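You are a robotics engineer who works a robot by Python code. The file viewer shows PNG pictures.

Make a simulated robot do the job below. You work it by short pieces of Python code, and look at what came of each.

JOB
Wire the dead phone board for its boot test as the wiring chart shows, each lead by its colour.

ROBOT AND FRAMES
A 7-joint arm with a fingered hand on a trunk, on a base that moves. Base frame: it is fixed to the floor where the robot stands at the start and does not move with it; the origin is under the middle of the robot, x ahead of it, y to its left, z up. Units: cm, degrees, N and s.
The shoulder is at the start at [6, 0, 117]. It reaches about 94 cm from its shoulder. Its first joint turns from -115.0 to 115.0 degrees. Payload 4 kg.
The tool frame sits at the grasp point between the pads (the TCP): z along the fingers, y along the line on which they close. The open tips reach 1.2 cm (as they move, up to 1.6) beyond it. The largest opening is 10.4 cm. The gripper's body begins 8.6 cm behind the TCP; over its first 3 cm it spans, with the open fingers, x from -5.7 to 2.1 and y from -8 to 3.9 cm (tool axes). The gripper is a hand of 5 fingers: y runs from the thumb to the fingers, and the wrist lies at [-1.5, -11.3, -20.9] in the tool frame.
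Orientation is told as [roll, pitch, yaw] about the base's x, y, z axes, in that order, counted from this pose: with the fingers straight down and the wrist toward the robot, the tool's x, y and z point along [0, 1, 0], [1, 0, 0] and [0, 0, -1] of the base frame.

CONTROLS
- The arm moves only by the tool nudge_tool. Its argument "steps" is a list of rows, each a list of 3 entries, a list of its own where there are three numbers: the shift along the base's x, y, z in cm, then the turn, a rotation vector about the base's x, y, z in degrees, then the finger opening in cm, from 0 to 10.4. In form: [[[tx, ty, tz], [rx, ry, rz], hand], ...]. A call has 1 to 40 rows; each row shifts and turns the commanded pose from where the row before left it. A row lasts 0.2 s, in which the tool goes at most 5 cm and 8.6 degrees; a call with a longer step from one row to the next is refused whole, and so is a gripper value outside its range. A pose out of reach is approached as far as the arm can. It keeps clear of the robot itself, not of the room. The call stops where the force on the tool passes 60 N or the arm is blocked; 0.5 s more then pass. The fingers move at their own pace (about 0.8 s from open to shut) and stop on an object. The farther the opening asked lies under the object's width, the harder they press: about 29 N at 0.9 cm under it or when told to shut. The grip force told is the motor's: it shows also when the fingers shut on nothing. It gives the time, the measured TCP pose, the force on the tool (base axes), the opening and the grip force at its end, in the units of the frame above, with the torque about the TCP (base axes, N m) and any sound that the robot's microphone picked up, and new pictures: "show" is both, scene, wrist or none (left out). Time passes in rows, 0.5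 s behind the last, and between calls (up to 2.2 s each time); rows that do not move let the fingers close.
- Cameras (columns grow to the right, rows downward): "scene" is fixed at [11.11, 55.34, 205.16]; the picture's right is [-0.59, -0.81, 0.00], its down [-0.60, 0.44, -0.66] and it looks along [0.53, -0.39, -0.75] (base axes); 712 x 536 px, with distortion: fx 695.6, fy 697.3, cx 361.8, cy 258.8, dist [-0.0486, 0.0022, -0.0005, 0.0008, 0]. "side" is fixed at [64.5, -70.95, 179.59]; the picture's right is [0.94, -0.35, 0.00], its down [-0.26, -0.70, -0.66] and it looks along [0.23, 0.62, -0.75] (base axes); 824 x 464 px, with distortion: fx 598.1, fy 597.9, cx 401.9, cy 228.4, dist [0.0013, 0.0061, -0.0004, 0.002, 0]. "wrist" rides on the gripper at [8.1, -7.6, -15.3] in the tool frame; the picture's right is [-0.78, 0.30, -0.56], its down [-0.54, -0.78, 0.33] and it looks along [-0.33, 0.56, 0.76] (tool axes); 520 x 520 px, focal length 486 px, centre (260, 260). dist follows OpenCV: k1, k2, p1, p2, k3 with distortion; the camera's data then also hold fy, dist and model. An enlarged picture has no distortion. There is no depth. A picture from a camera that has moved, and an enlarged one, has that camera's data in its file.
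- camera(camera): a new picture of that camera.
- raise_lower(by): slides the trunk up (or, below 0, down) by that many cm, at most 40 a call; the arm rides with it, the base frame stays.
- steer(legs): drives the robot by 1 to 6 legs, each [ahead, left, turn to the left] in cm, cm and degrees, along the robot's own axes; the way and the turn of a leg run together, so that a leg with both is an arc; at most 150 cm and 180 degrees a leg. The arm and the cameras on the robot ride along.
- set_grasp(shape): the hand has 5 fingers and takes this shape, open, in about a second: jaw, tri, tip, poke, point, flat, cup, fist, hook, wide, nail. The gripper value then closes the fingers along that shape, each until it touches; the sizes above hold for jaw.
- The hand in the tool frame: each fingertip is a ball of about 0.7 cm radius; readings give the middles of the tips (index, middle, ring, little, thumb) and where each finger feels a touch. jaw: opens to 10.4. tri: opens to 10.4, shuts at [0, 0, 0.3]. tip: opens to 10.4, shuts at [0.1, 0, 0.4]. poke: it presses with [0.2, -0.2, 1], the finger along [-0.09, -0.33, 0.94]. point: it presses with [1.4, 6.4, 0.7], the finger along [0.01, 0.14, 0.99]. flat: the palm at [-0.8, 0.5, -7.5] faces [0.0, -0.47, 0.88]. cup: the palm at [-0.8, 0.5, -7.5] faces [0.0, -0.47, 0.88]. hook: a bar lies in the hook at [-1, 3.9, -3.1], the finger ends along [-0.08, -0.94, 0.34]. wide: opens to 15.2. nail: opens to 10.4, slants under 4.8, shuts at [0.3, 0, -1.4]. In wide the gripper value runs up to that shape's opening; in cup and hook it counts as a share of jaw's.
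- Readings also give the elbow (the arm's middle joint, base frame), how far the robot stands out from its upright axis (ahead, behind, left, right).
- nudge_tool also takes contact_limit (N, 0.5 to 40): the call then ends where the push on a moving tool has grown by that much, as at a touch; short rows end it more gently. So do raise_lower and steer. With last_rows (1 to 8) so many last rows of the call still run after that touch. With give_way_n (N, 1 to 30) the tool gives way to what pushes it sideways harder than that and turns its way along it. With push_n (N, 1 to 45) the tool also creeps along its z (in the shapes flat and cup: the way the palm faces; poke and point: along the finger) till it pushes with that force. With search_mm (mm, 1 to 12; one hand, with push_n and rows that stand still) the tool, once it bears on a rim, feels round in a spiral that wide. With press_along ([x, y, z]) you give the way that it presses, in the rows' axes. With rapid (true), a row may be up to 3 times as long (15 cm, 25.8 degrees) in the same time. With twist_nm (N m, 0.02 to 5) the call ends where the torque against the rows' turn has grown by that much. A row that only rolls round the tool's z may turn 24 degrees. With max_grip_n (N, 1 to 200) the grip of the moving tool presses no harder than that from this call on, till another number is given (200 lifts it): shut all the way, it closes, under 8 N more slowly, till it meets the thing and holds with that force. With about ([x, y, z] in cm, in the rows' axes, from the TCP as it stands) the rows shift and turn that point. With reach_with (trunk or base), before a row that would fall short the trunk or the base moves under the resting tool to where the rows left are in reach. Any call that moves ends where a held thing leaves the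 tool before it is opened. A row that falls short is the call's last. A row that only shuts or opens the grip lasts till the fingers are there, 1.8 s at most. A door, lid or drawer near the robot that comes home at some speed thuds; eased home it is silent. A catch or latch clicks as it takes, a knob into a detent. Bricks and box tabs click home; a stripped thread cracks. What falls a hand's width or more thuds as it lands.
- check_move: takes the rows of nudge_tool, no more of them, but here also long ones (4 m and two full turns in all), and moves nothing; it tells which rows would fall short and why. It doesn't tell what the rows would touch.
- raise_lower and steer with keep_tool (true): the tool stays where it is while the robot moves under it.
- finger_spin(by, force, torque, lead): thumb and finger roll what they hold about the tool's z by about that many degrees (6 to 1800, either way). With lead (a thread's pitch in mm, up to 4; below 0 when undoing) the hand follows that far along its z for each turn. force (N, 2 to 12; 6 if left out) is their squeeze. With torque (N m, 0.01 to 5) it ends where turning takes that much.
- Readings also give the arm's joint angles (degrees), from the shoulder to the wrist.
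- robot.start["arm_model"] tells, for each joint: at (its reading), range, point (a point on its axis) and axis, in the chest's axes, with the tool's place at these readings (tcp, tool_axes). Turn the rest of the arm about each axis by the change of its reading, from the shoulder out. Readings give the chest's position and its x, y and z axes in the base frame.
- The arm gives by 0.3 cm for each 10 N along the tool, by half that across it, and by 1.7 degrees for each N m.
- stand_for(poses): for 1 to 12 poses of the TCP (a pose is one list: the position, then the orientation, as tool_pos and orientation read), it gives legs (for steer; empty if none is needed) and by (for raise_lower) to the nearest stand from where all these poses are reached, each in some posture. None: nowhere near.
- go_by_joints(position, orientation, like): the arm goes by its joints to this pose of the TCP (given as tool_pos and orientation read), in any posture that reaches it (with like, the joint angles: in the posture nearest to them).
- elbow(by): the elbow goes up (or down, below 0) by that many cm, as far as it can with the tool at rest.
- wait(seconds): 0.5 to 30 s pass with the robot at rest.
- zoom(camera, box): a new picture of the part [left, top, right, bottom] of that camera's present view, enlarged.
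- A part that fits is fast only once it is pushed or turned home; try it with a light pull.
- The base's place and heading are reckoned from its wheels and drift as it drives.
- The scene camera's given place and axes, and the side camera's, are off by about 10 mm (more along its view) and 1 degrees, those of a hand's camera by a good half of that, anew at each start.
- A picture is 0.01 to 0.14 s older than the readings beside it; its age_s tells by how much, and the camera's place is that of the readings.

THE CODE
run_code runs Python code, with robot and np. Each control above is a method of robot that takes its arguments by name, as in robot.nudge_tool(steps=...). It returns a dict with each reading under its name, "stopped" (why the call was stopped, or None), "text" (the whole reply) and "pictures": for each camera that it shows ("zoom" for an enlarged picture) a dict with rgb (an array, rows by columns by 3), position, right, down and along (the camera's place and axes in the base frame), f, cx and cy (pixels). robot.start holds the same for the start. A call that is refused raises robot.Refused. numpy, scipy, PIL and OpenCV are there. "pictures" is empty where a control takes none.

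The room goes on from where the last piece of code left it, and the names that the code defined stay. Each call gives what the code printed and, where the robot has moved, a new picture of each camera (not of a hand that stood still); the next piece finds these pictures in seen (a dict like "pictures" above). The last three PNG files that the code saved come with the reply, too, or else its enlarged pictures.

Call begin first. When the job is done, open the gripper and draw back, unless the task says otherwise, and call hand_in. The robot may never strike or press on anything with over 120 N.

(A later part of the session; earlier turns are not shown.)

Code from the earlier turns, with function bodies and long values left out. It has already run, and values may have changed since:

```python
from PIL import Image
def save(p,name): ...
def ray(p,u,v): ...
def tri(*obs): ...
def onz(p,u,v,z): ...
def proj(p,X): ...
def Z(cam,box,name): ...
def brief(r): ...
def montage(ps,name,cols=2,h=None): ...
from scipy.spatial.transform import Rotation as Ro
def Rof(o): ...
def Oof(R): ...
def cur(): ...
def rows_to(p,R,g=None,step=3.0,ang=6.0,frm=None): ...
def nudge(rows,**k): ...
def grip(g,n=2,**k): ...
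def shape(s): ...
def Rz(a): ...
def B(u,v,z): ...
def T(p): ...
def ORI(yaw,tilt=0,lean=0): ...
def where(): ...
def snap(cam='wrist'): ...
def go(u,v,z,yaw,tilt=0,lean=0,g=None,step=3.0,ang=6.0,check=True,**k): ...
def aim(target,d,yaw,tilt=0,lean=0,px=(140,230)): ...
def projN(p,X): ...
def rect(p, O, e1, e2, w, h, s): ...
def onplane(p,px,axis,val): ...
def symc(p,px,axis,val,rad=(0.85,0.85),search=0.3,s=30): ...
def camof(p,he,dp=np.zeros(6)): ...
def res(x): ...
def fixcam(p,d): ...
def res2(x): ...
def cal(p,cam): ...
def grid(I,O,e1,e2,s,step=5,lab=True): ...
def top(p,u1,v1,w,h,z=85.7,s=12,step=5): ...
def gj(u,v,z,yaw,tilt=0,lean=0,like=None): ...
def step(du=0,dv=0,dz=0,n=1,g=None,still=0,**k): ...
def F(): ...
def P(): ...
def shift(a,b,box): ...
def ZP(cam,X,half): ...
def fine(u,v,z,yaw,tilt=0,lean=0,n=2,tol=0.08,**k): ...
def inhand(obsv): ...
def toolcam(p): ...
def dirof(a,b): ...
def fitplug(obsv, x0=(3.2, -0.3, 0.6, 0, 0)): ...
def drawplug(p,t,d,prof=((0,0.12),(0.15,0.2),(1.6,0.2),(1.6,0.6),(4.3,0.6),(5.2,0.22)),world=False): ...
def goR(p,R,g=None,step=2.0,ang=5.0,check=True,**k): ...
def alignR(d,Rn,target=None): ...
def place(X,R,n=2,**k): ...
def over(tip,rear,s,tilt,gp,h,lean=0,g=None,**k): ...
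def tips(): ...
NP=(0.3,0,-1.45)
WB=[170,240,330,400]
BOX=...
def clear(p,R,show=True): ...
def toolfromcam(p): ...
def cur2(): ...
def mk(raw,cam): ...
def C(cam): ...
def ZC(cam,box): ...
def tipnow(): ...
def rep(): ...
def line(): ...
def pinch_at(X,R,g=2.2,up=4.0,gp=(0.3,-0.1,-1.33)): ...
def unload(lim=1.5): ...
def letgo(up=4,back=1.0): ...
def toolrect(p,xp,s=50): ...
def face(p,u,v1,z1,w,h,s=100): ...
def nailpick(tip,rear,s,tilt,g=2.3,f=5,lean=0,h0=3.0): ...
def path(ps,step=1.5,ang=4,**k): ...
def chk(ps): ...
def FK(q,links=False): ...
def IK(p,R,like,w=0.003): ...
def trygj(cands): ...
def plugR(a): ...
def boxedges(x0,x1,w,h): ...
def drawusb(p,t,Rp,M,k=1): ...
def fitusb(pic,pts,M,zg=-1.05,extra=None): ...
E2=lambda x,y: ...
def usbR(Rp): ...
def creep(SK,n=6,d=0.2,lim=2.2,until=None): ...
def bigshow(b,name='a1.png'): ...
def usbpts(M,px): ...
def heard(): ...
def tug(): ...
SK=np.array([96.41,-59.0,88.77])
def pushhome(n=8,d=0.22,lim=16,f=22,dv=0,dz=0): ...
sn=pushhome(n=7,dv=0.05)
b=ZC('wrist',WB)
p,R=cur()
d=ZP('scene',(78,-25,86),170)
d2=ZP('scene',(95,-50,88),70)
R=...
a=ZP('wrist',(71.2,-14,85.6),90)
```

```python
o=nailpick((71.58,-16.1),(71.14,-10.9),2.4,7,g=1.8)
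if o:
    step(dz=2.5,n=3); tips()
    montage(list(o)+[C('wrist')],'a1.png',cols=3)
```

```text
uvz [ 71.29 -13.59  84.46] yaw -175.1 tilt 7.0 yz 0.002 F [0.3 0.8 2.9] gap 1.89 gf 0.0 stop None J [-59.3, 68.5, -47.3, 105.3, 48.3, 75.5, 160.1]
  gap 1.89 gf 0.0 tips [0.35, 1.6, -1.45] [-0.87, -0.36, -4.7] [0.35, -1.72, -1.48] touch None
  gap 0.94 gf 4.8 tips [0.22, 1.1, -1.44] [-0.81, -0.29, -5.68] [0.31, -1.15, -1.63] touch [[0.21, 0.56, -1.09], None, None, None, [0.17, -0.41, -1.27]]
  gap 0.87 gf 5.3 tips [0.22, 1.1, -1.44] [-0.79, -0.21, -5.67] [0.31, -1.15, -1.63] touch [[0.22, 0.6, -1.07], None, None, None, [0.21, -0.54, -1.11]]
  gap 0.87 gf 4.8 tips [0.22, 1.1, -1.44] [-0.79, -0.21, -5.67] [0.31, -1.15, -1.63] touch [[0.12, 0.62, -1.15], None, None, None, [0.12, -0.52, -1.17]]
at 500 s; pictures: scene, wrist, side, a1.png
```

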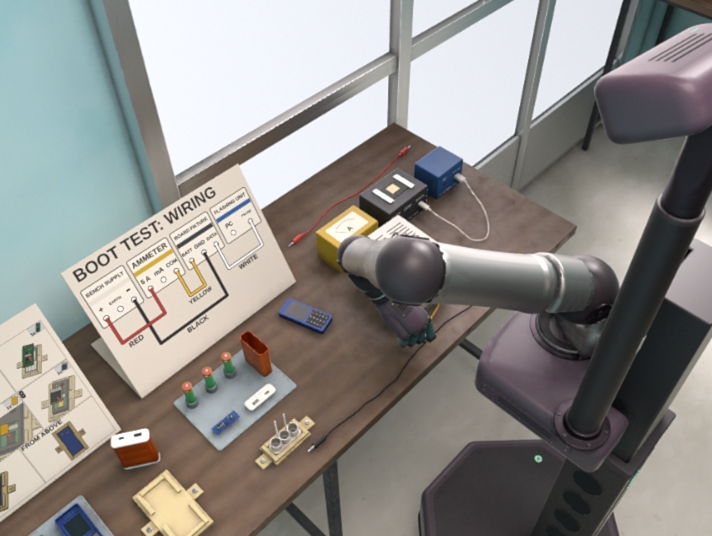

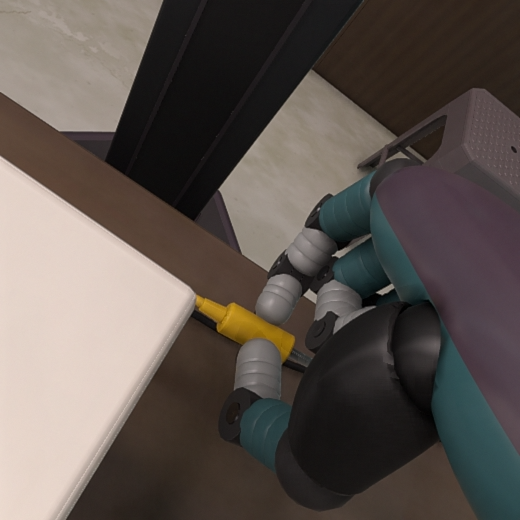

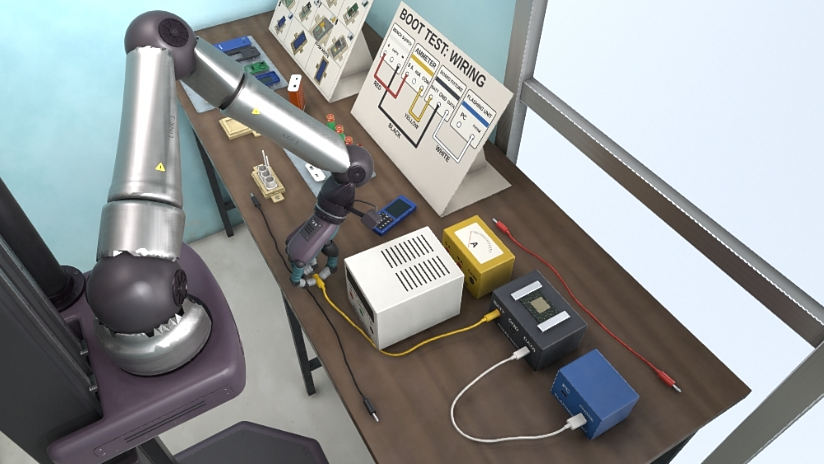

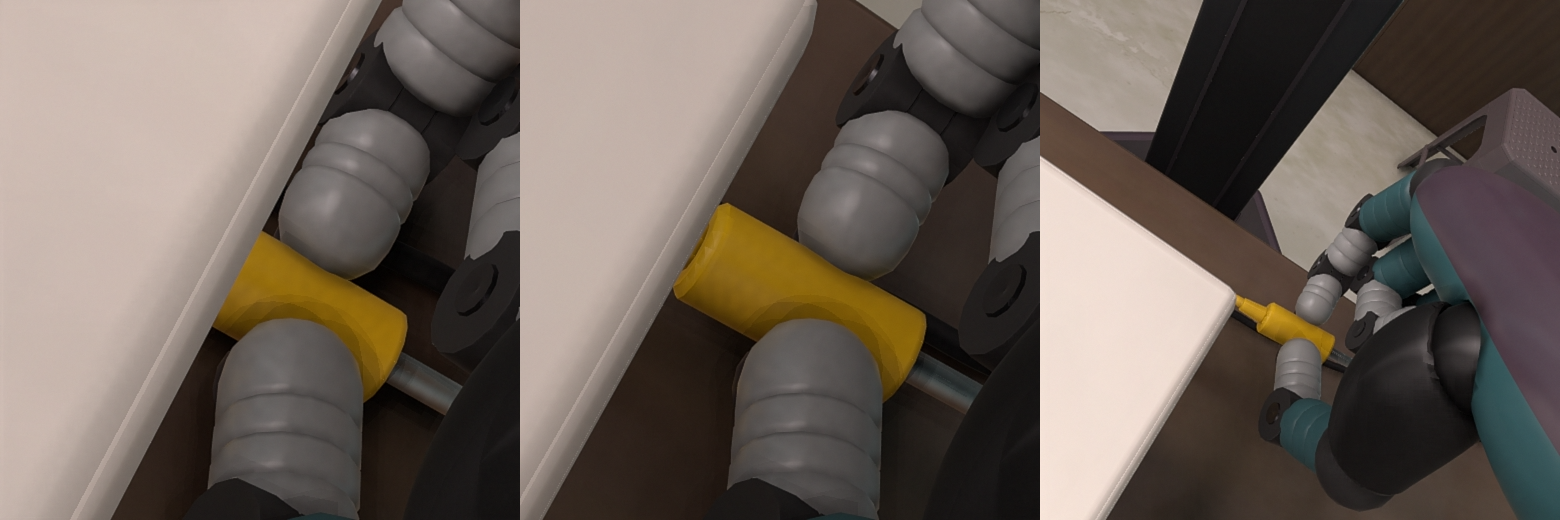

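```python
def pathclear(ps):
    frm=cur();m=99
    for q in ps:
        p,R=B(*q[:3]),ORI(*q[3:]); rv=Ro.from_matrix(R@frm[1].T).as_rotvec()
        c=min(clear(frm[0]+(p-frm[0])*s,Ro.from_rotvec(rv*s).as_matrix()@frm[1],False) for s in np.linspace(0,1,15)); print(q,c); m=min(m,c); frm=(p,R)
    return m
ps=[(69.8,-14,90,-178,7,15),(69.5,-25,94,-178,7,15),(70.5,-34,101,-178,5,15),(76,-46,102,-170,3,5),(74.5,-44,92,-170,2,0),(73.5,-43,85.5,-172,2,0)]
if pathclear(ps)>0.8 and chk(ps):
    if path(ps,step=2,ang=5):
        step(dz=-1.0,n=3,contact_limit=3); grip(2.3); step(dz=8,n=4); where()
```

```text
(69.8, -14, 90, -178, 7, 15) 3.3
(69.5, -25, 94, -178, 7, 15) 1.4
(70.5, -34, 101, -178, 5, 15) 1.8
(76, -46, 102, -170, 3, 5) 6.5
(74.5, -44, 92, -170, 2, 0) 7.7
(73.5, -43, 85.5, -172, 2, 0) 5.3
[(69.8, -14, 90, -178, 7, 15), (69.5, -25, 94, -178, 7, 15), (70.5, -34, 101, -178, 5, 15), (76, -46, 102, -170, 3, 5), (74.5, -44, 92, -170, 2, 0), (73.5, -43, 85.5, -172, 2, 0)] 23 every row is in reach
uvz [ 73.69 -43.08  85.26] yaw -172.0 tilt 1.9 yz 0.007 F [-0.5 -0.7 -0.1] gap 0.86 gf 5.1 stop None J [-18.1, 71.1, -52.4, 101.5, 33.2, 64.2, 124.5]
  gap 0.86 gf 5.1 tips [0.22, 1.1, -1.44] [-0.79, -0.21, -5.67] [0.31, -1.15, -1.63] touch [[0.17, 0.63, -1.12], None, None, None, [0.24, -0.6, -1.22]]
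uvz [ 73.67 -43.11  92.51] yaw -172.0 tilt 1.9 yz 0.007 F [ 0.   0.2 -0.4] gap 2.3 gf 0.0 stop None J [-21.5, 62.7, -58.7, 104.1, 27.4, 70.2, 123.6]
at 515 s; pictures: scene, wrist, side
```

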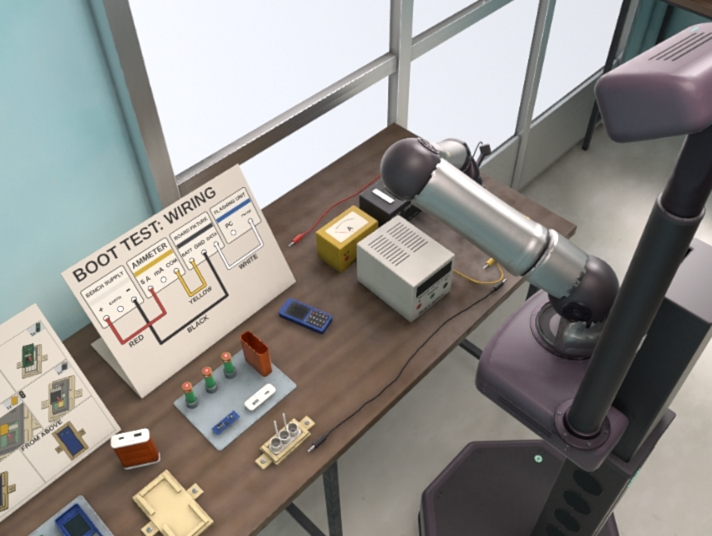

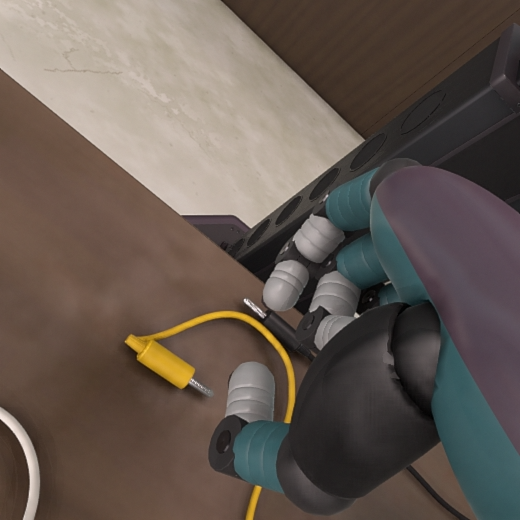

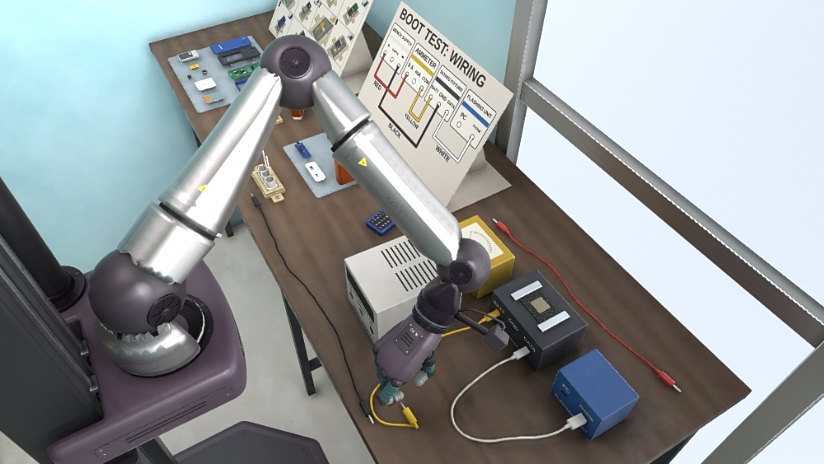

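```python
path([(76,-42,106,-160,0),(84.5,-26,108,-92,0)],step=3,ang=7)
r=shape('wide'); print(r['fingertips'],r['finger_gap'])
go(84.5,-24.6,99,-92,0); where()
r=go(84.5,-24.6,94.2,-92,0,step=0.8,contact_limit=4); where(); tips()
d=ZP('scene',(84,-24.5,95),75); c=ZP('side',(84,-24.5,95),100)
montage([d,c],'a1.png')
```

```text
uvz [ 84.33 -25.97 108.15] yaw -91.9 tilt -0.1 yz -0.003 F [-0.8  0.2  0.4] gap 2.3 gf 0.1 stop None J [-63.2, 35.2, -65.8, 107.2, -5.8, 59.3, 96.5]
  gap 2.3 gf 0.1 tips [0.26, 1.94, -1.38] [-0.76, -0.37, -4.77] [0.19, -1.92, -1.51] touch None
[[0.59, 8.08, -1.39], [-1.16, 8.01, -1.23], [-2.77, 7.94, -1.43], [-4.65, 6.82, -2.84], [-0.05, -8.22, -1.38]] 15.08
uvz [ 84.43 -24.67  99.06] yaw -92.1 tilt 0.1 yz 0.005 F [-1.  -0.   0.4] gap 15.18 gf 0.1 stop None J [-58.5, 46.2, -56.9, 109.5, 1.2, 49.1, 100.4]
STOP stopped in row 7: the force on the tool changed by as much as was asked; the commanded pose now lies on the row's line, as far along as the tool got
uvz [ 84.52 -24.62  95.74] yaw -92.1 tilt 0.0 yz 0.002 F [-0.1  0.8  0.9] gap 15.18 gf 0.1 stop stopped in row 7: the force on the tool changed by as much as was asked; the commanded pose now lies on the row's line, as far along as the tool got J [-56.2, 50.3, -53.5, 109.7, 3.6, 45.2, 101.2]
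  gap 15.18 gf 0.1 tips [0.56, 8.17, -1.47] [-1.12, 8.28, -1.25] [0.05, -8.3, -1.55] touch [None, None, None, None, [-0.13, -6.51, -1.8]]
at 524 s; pictures: scene, wrist, side, a1.png
```

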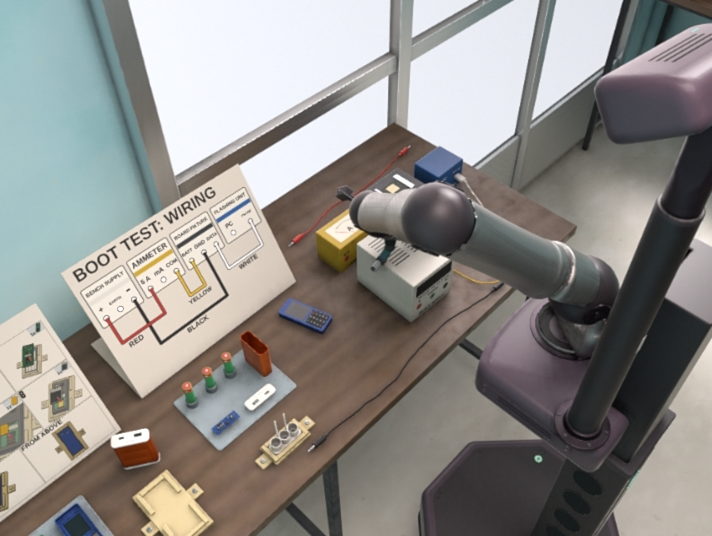

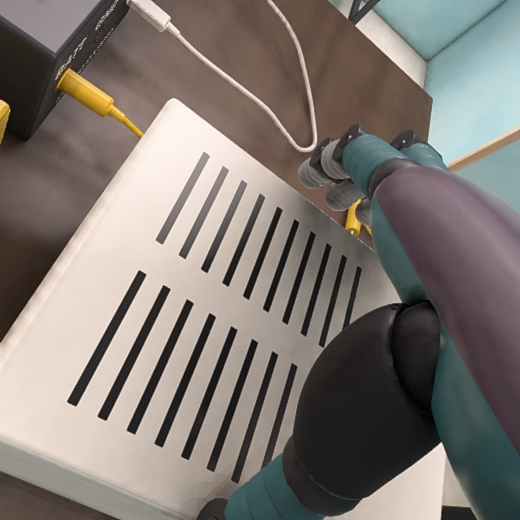

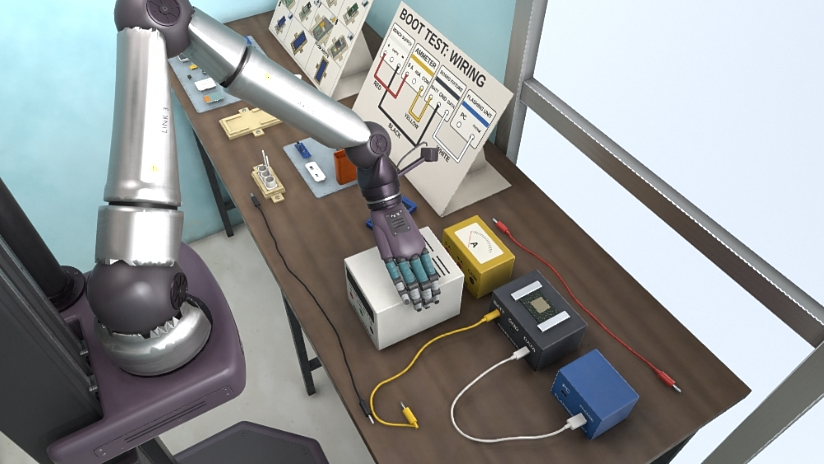

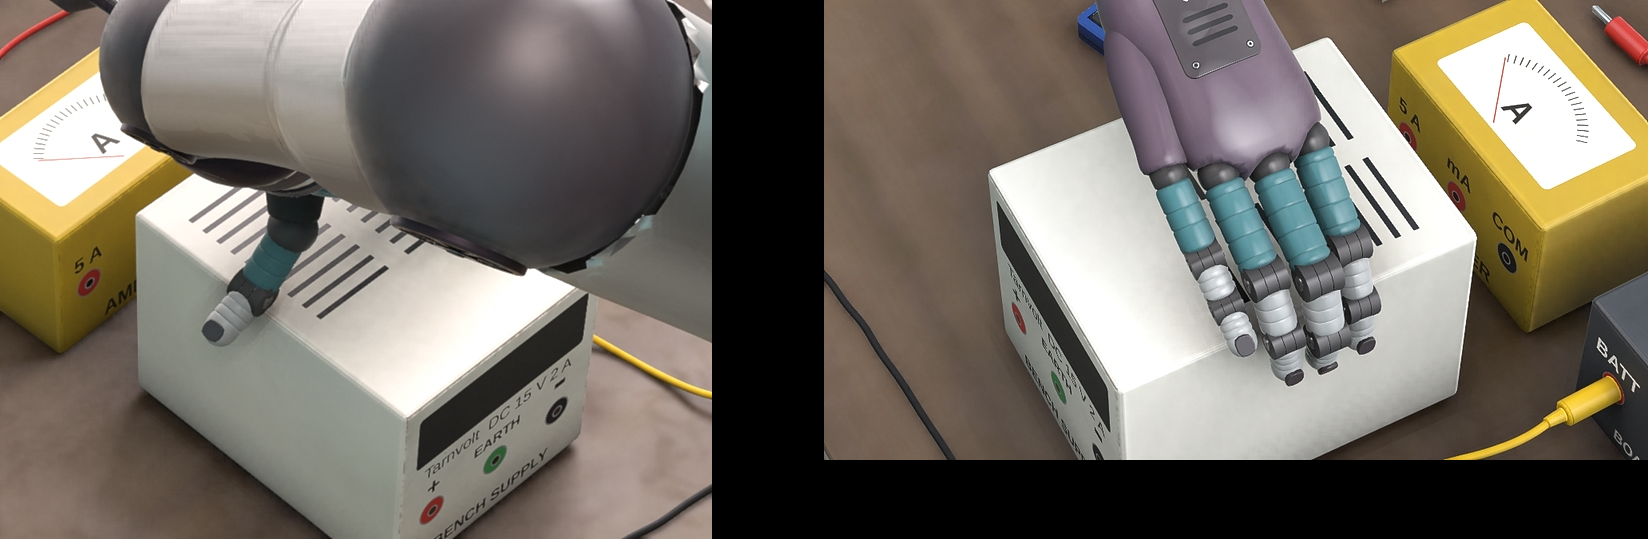

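```python
step(dz=10,n=4); r=shape('jaw')
Rg=ORI(-2,0,33); FT=np.array([-1.1,5.9,0.4])
q=T(B(93.5,-24.85,92.6)-Rg@FT); print(q)
for f in r['fingertips']: print(T(B(*q)+Rg@np.array(f)))
path([(86,-24,108,-45,0,15),(q[0],q[1],106,-2,0,33)],step=3,ang=7)
r=go(q[0],q[1],q[2]+4.5,-2,0,33,step=1,contact_limit=4); where()
d=ZP('scene',(92,-24.5,95),75); c=ZP('side',(92,-24.5,95),100)
montage([d,c],'a1.png')
```

```text
[ 88.81 -23.59  96.15]
[ 93.59 -23.08  92.81]
[ 93.87 -24.86  92.47]
[ 94.3  -26.55  92.9 ]
[ 95.11 -28.17  94.7 ]
[ 83.77 -23.24  99.3 ]
uvz [ 88.76 -23.71 105.91] yaw -1.8 tilt -0.2 yz -0.550 F [-0.2 -0.5  0.3] gap 9.77 gf 0.0 stop None J [-16.4, 29.5, -24.4, 93.7, 14.4, 56.1, -10.5]
  gap 9.77 gf 0.0 tips [0.57, 5.92, 0.3] [-1.03, 5.9, 0.41] [0.05, -5.92, 0.07] touch None
uvz [ 88.71 -23.42 100.67] yaw -2.3 tilt 0.3 yz -0.545 F [0.8 0.5 0. ] gap 9.77 gf 0.0 stop None J [-14.9, 34.1, -22.2, 96.7, 17.1, 48.4, -11.8]
at 537 s; pictures: scene, wrist, side, a1.png
```

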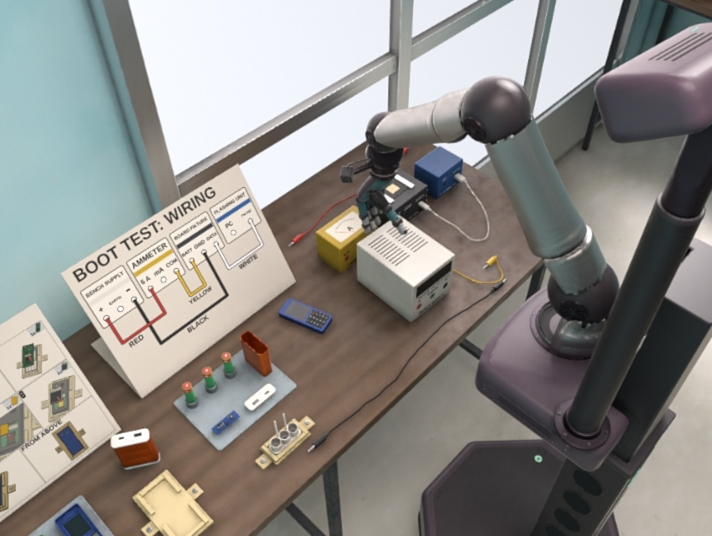

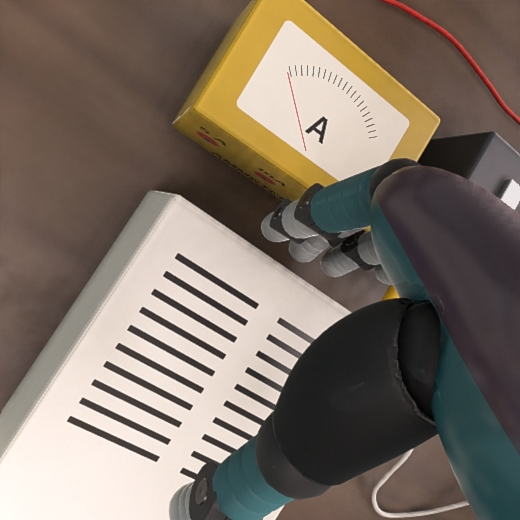

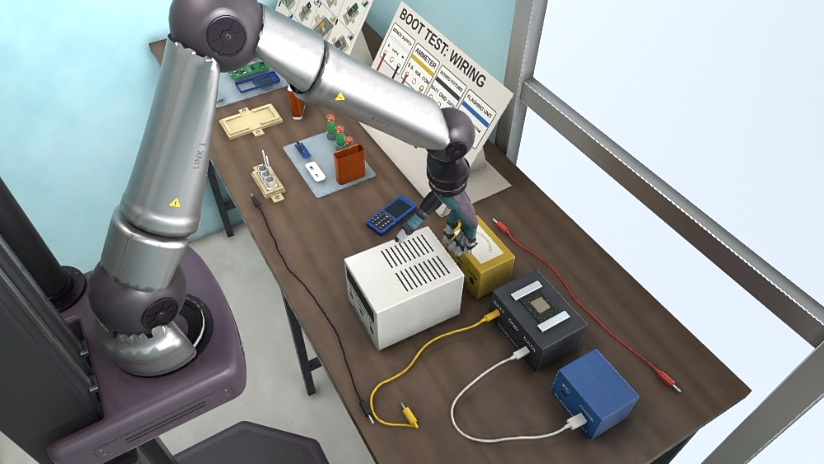

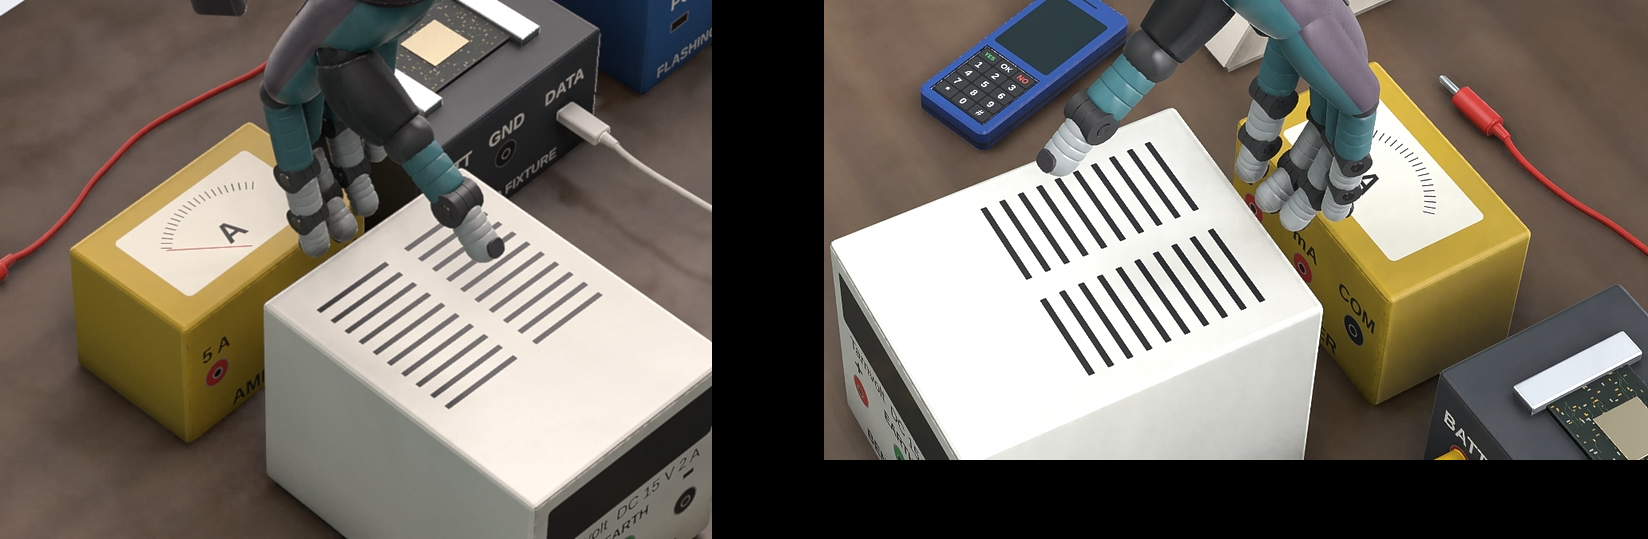

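```python
r=go(88.5,-23.6,95.5,-2,0,33,step=1,contact_limit=4); where(); tips()
if not r['stopped']:
    for i in range(8):
        r=step(du=-0.5,n=2,still=1,max_grip_n=200); print(P(),F(),r['fingertips'][1],[t is not None for t in (r.get('touch') or [])])
        if r['stopped'] or np.linalg.norm(F())>32: break
d=ZP('scene',(84,-24.5,95),85)
montage([top(d,96,-14,22,32,z=97.4,s=18,step=2),d],'a1.png')
```

```text
uvz [ 88.63 -23.73  95.46] yaw -2.0 tilt -0.1 yz -0.545 F [-0.1  0.1 -0.2] gap 9.77 gf 0.0 stop None J [-13.0, 39.6, -19.8, 98.0, 19.0, 41.3, -13.9]
  gap 9.77 gf 0.0 tips [0.57, 5.92, 0.3] [-1.03, 5.9, 0.41] [0.05, -5.92, 0.07] touch None
[ 88.11 -23.79  95.42] [ 0.   0.3 -0.5] [-1.03, 5.9, 0.41] []
[ 87.83 -23.74  95.52] [ 3.3 -1.4 -0.2] [-1.16, 6.03, 0.27] [True, True, False, False, False]
[ 87.52 -23.72  95.51] [12.2  0.1 -2.5] [-1.16, 6.15, 0.38] [True, True, True, False, False]
[ 87.22 -23.73  95.51] [15.6  0.2 -4.9] [-1.13, 6.06, 0.4] [True, True, False, False, False]
[ 86.84 -23.77  95.51] [16.7  0.  -2.5] [-1.11, 6.13, 0.46] [True, True, True, False, False]
[ 86.36 -23.83  95.53] [15.2 -0.5 -3.4] [-1.13, 5.86, 0.4] [True, True, True, False, False]
[ 85.9  -23.71  95.62] [16.5  0.6 -1.7] [-1.05, 6.19, 0.38] [True, True, True, False, False]
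[ 85.28 -23.79  95.58] [15.8  0.5 -3.4] [-1.09, 5.97, 0.37] [True, True, True, False, False]
at 554 s; pictures: scene, wrist, side, a1.png
```

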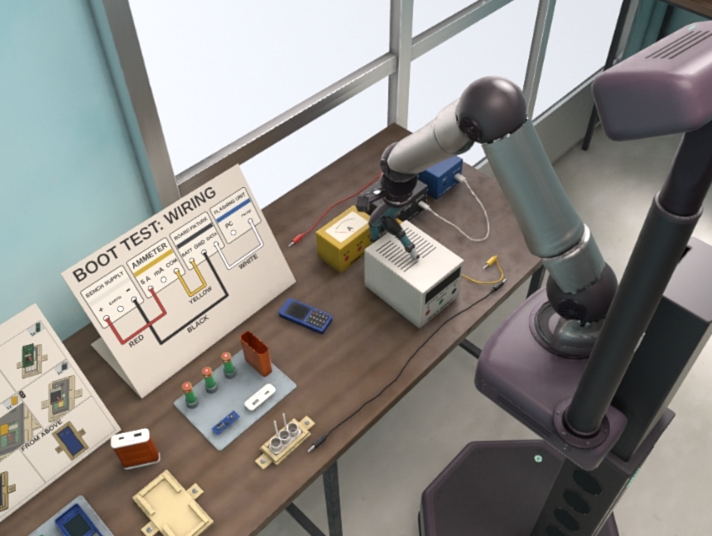

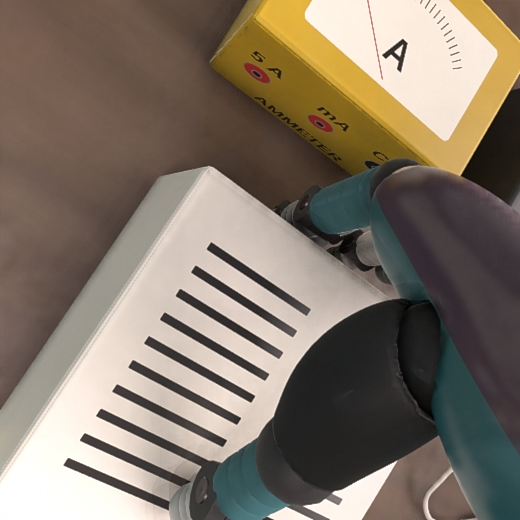

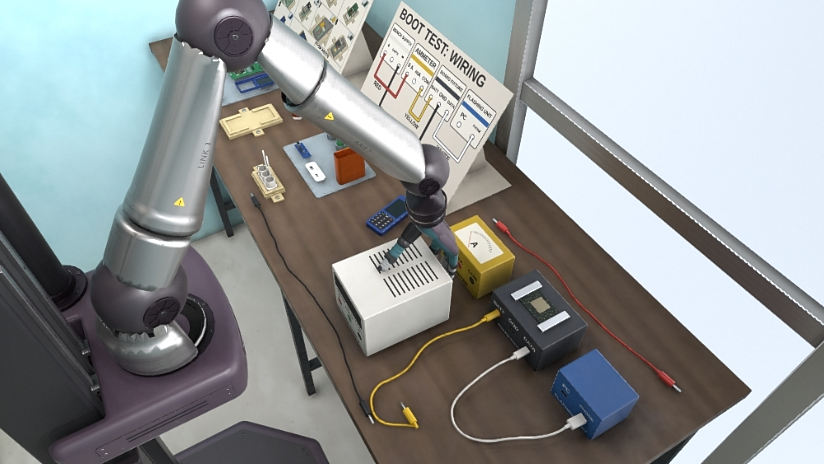

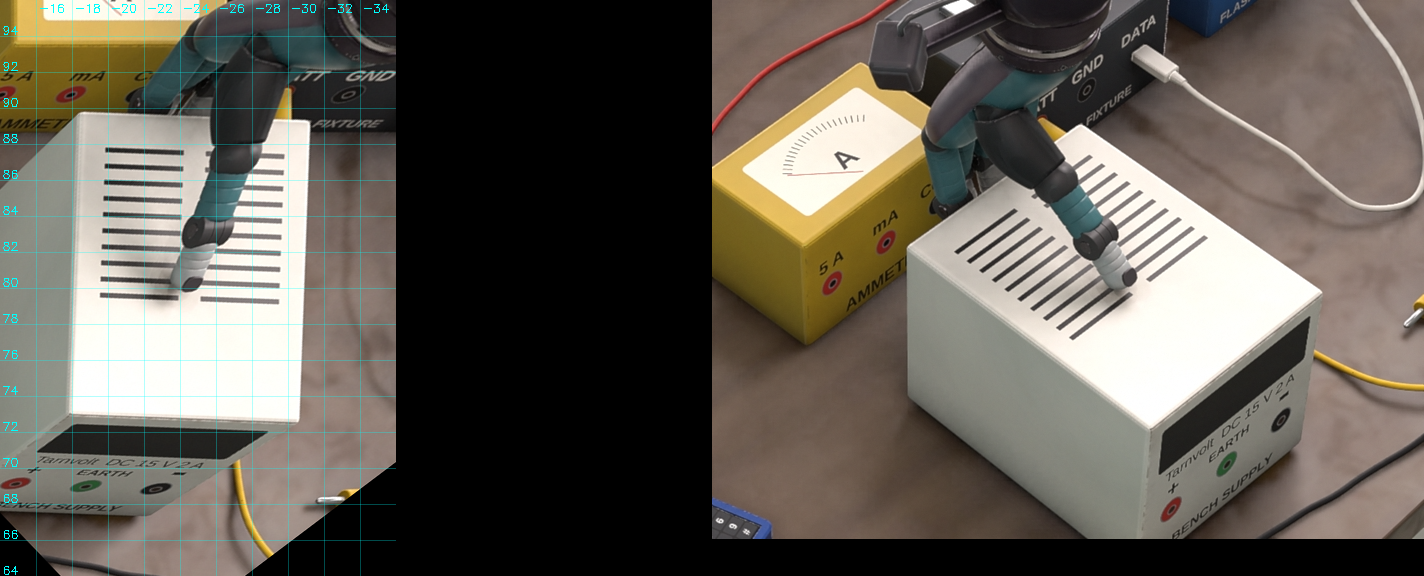

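```python
for i in range(4):
    r=step(du=-1.2,n=5,still=1); print(P(),F())
    if r['stopped'] or np.linalg.norm(F())>32: break
r=step(du=2.2,n=4); print(r['stopped'],P())
if r['stopped']: step(du=1.2,n=2)
step(dz=12,n=5); where()
go(88,-40,112,-30,0,10)
d=ZP('scene',(80,-24.5,92),110)
montage([top(d,96,-12,24,32,z=97.4,s=18,step=2),top(d,80,0,45,20,z=85.3,s=18,step=2)],'a1.png')
```

```text
[ 83.84 -23.82  95.65] [16.4 -0.8 -2.7]
[ 82.95 -23.72  95.6 ] [15.4 -1.3 -1.8]
[ 81.81 -23.78  95.71] [20.6  0.4 -1.4]
[ 80.51 -23.82  95.67] [17.8 -1.1  0.7]
None [ 81.91 -23.69  95.57]
uvz [ 81.94 -23.79 107.34] yaw -2.2 tilt -0.2 yz -0.540 F [ 0.3 -0.4  0. ] gap 9.67 gf 0.0 stop None J [-20.0, 18.0, -26.1, 107.0, 9.9, 53.0, -8.3]
at 572 s; pictures: scene, wrist, side, a1.png
```

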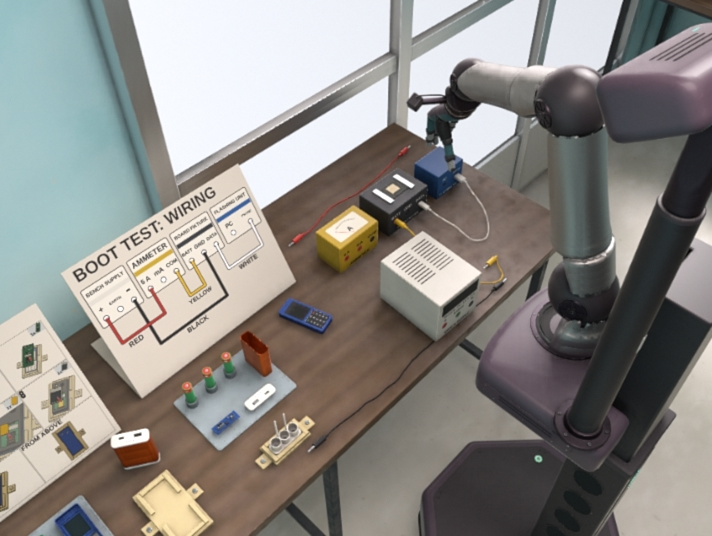

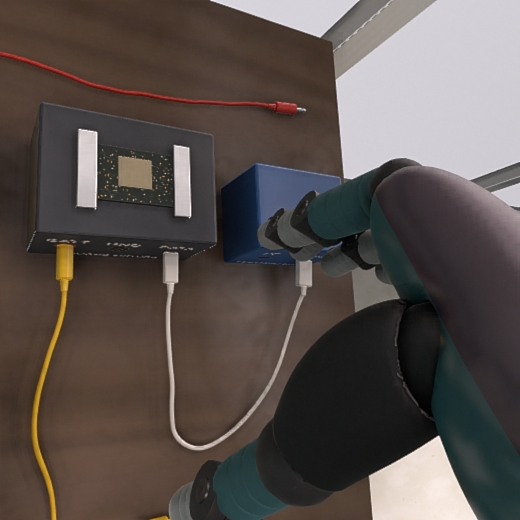

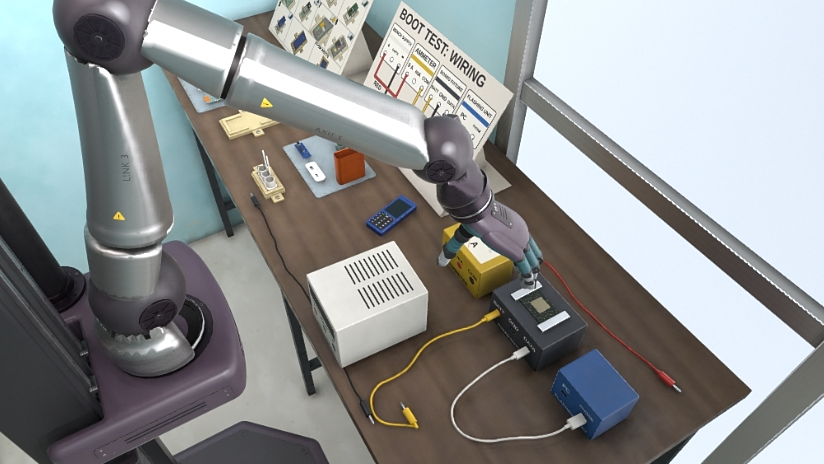

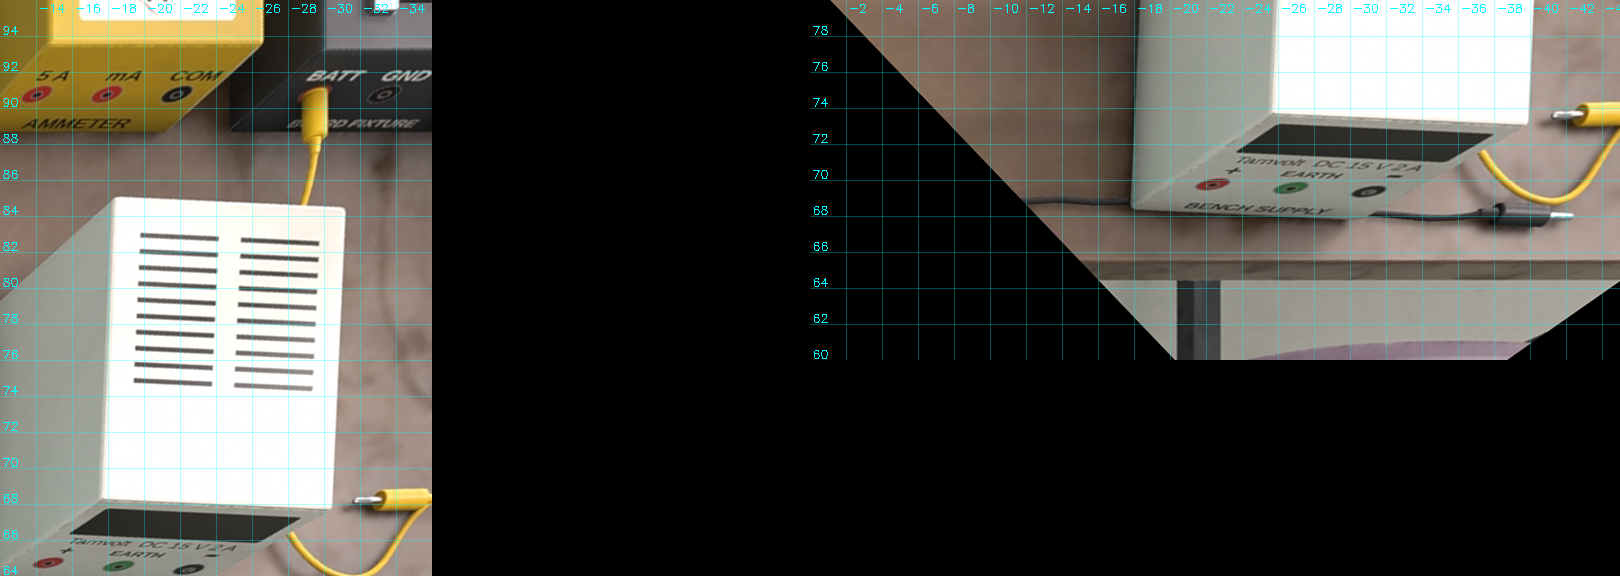

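```python
BOX['sup']=[(67.7,85.1),(-31.1,-17.6),(85,97.6)]
shape('nail'); grip(2.2,max_grip_n=5)
path([(82,-46,104,-10,2,0),(73,-46.5,93,6,2,0)],step=3,ang=7); clear(*cur())
a=ZP('wrist',(73,-43.5,85.6),100)
Image.fromarray(top(a,77,-38.5,10,10,z=85.63,s=75,step=1)).save('a1.png')
```

```text
uvz [ 73.04 -46.49  92.98] yaw 6.2 tilt 2.0 yz 0.002 F [-0.7  0.2 -0.5] gap 2.17 gf 0.0 stop None J [49.9, 32.3, -7.1, 126.8, 86.8, 36.8, -140.5]
  gap 2.17 gf 0.0 tips [0.3, 1.89, -1.34] [-0.95, -0.31, -4.77] [0.21, -1.75, -1.52] touch None
clear {}
at 581 s; pictures: scene, wrist, side, a1.png
```

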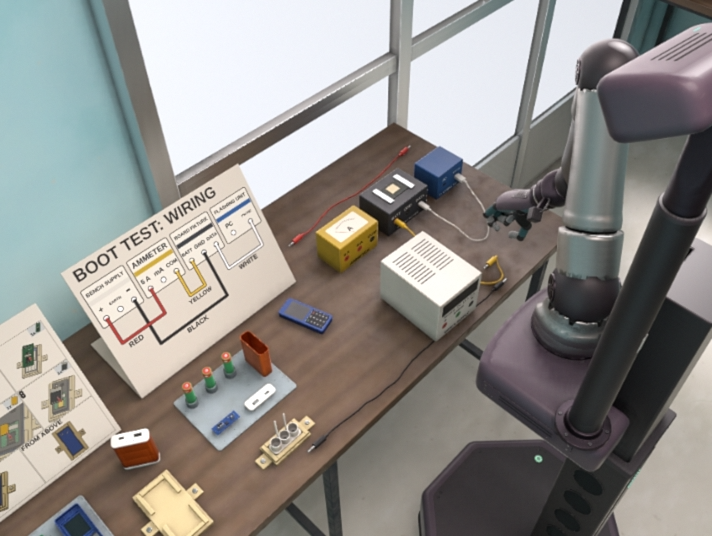

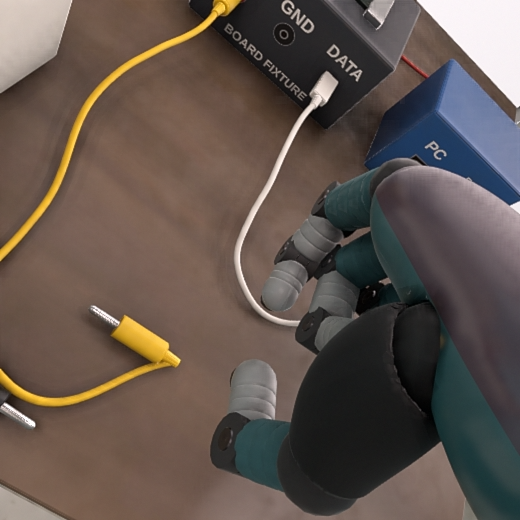

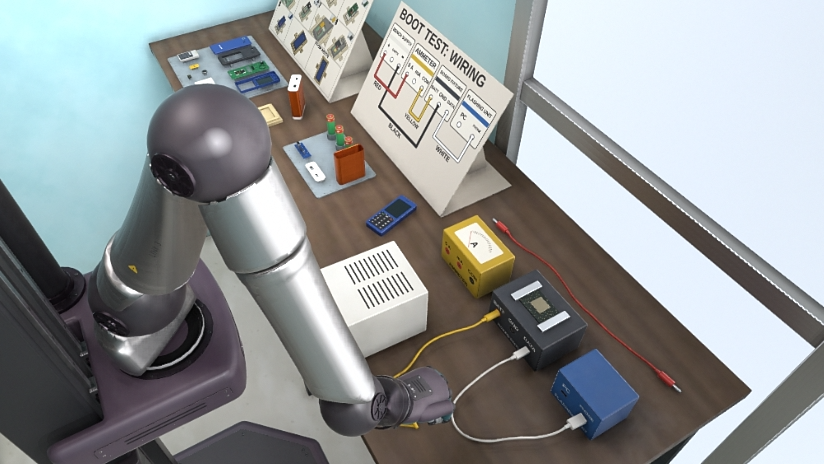

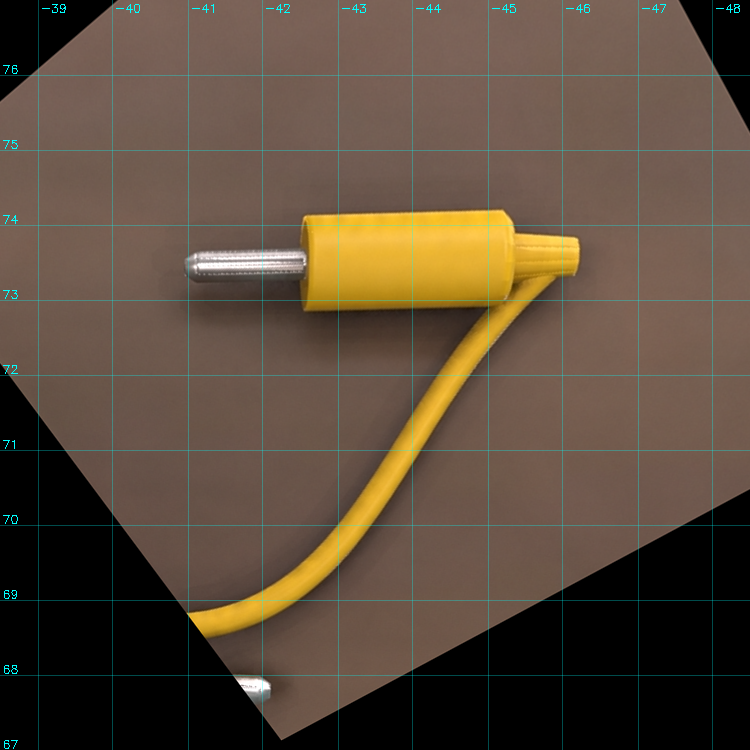

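```python
o=nailpick((73.43,-40.95),(73.6,-46.2),2.55,3,g=2.0)
if o:
    ps=[(74,-43,91,-20,3,0),(80,-41,94,-70,3,10),(88,-36,95,-90,3,20),(90.5,-29,93,-90,3,20),(91.2,-27.4,87.7,-90,3,20)]
    if pathclear(ps)>0.2 and chk(ps):
        path(ps,step=2,ang=5)
    b=ZC('wrist',WB); d=ZP('scene',P()+(1.5,0,1.3),59)
    montage([b,d],'a1.png')
```

```text
uvz [ 73.49 -43.63  84.29] yaw 1.4 tilt 2.9 yz 0.000 F [-1.1 -0.   3. ] gap 2.05 gf 0.0 stop None J [47.1, 48.5, -5.1, 127.7, 117.4, 38.4, -166.4]
  gap 2.05 gf 0.0 tips [0.3, 1.79, -1.29] [-0.95, -0.31, -4.77] [0.35, -1.78, -1.44] touch [[0.66, 1.37, -0.62], None, None, None, None]
  gap 0.7 gf 5.2 tips [0.36, 0.95, -1.44] [-0.91, -0.43, -5.45] [0.36, -1.32, -1.57] touch [[0.36, 0.46, -1.32], None, None, None, [0.43, -0.7, -1.39]]
  gap 0.7 gf 4.7 tips [0.36, 0.95, -1.44] [-0.88, -0.27, -5.68] [0.36, -1.32, -1.57] touch [[0.3, 0.42, -1.3], None, None, None, [0.41, -0.68, -1.36]]
(74, -43, 91, -20, 3, 0) 4.9
(80, -41, 94, -70, 3, 10) 5.9
(88, -36, 95, -90, 3, 20) 2.5
(90.5, -29, 93, -90, 3, 20) 0.3
(91.2, -27.4, 87.7, -90, 3, 20) -0.3
at 590 s; pictures: scene, wrist, side, a1.png
```

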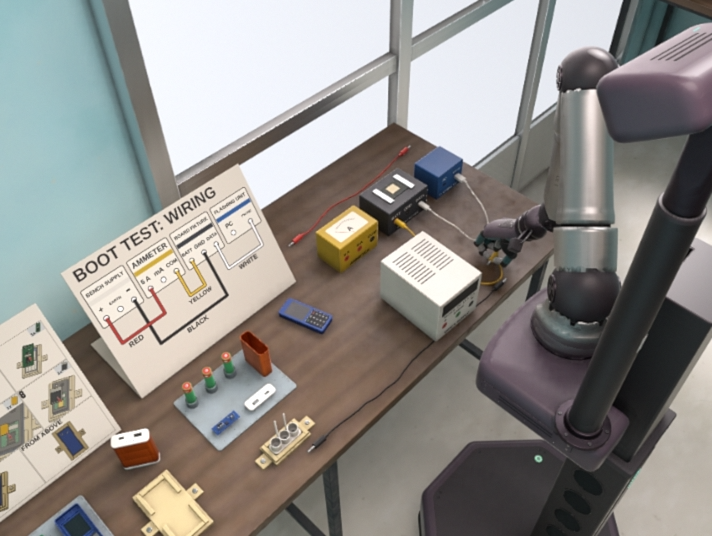

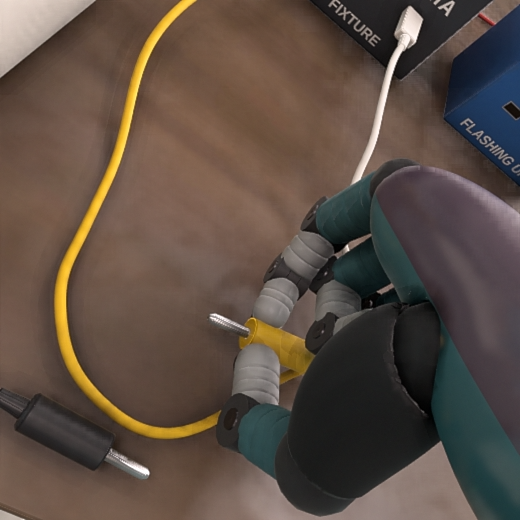

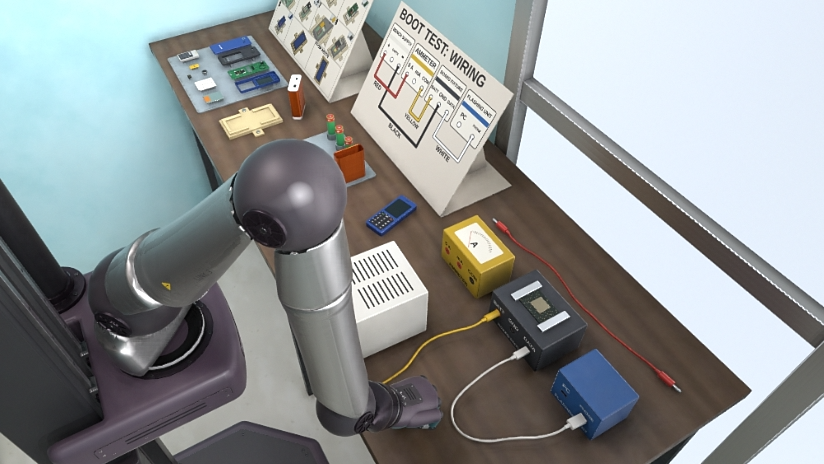

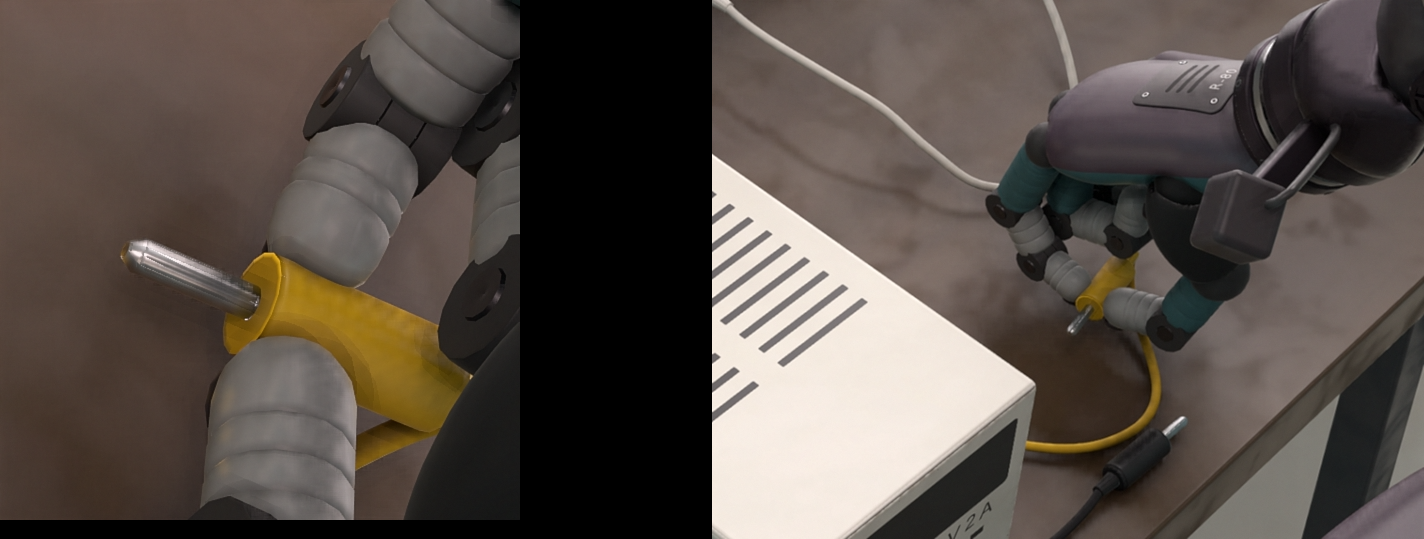

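```python
ps=[(74,-43,91,-20,3,0),(80,-41,94,-70,3,10),(89,-37,95,-90,3,15),(92.3,-33,95,-90,3,15),(92.3,-28,92,-90,3,15),(92.3,-27.5,87.7,-90,3,15)]
if pathclear(ps)>0.5 and chk(ps):
    path(ps,step=2,ang=5)
b=ZC('wrist',WB); d=ZP('scene',P()+(1.5,0,1.3),59)
montage([b,d],'a1.png')
```

```text
(74, -43, 91, -20, 3, 0) 4.9
(80, -41, 94, -70, 3, 10) 5.9
(89, -37, 95, -90, 3, 15) 3.3
(92.3, -33, 95, -90, 3, 15) 3.6
(92.3, -28, 92, -90, 3, 15) 1.5
(92.3, -27.5, 87.7, -90, 3, 15) 0.9
[(74, -43, 91, -20, 3, 0), (80, -41, 94, -70, 3, 10), (89, -37, 95, -90, 3, 15), (92.3, -33, 95, -90, 3, 15), (92.3, -28, 92, -90, 3, 15), (92.3, -27.5, 87.7, -90, 3, 15)] 23 every row is in reach
uvz [ 92.34 -27.71  87.73] yaw -89.7 tilt 3.0 yz -0.254 F [-0.2  0.8 -0.4] gap 0.65 gf 5.2 stop None J [-3.1, 48.0, -1.2, 99.0, 142.7, -37.2, -55.6]
  gap 0.65 gf 5.2 tips [0.36, 0.95, -1.44] [-0.88, -0.27, -5.68] [0.36, -1.32, -1.57] touch [[0.23, 0.35, -1.35], None, None, None, [0.42, -0.72, -1.42]]
at 600 s; pictures: scene, wrist, side, a1.png
```

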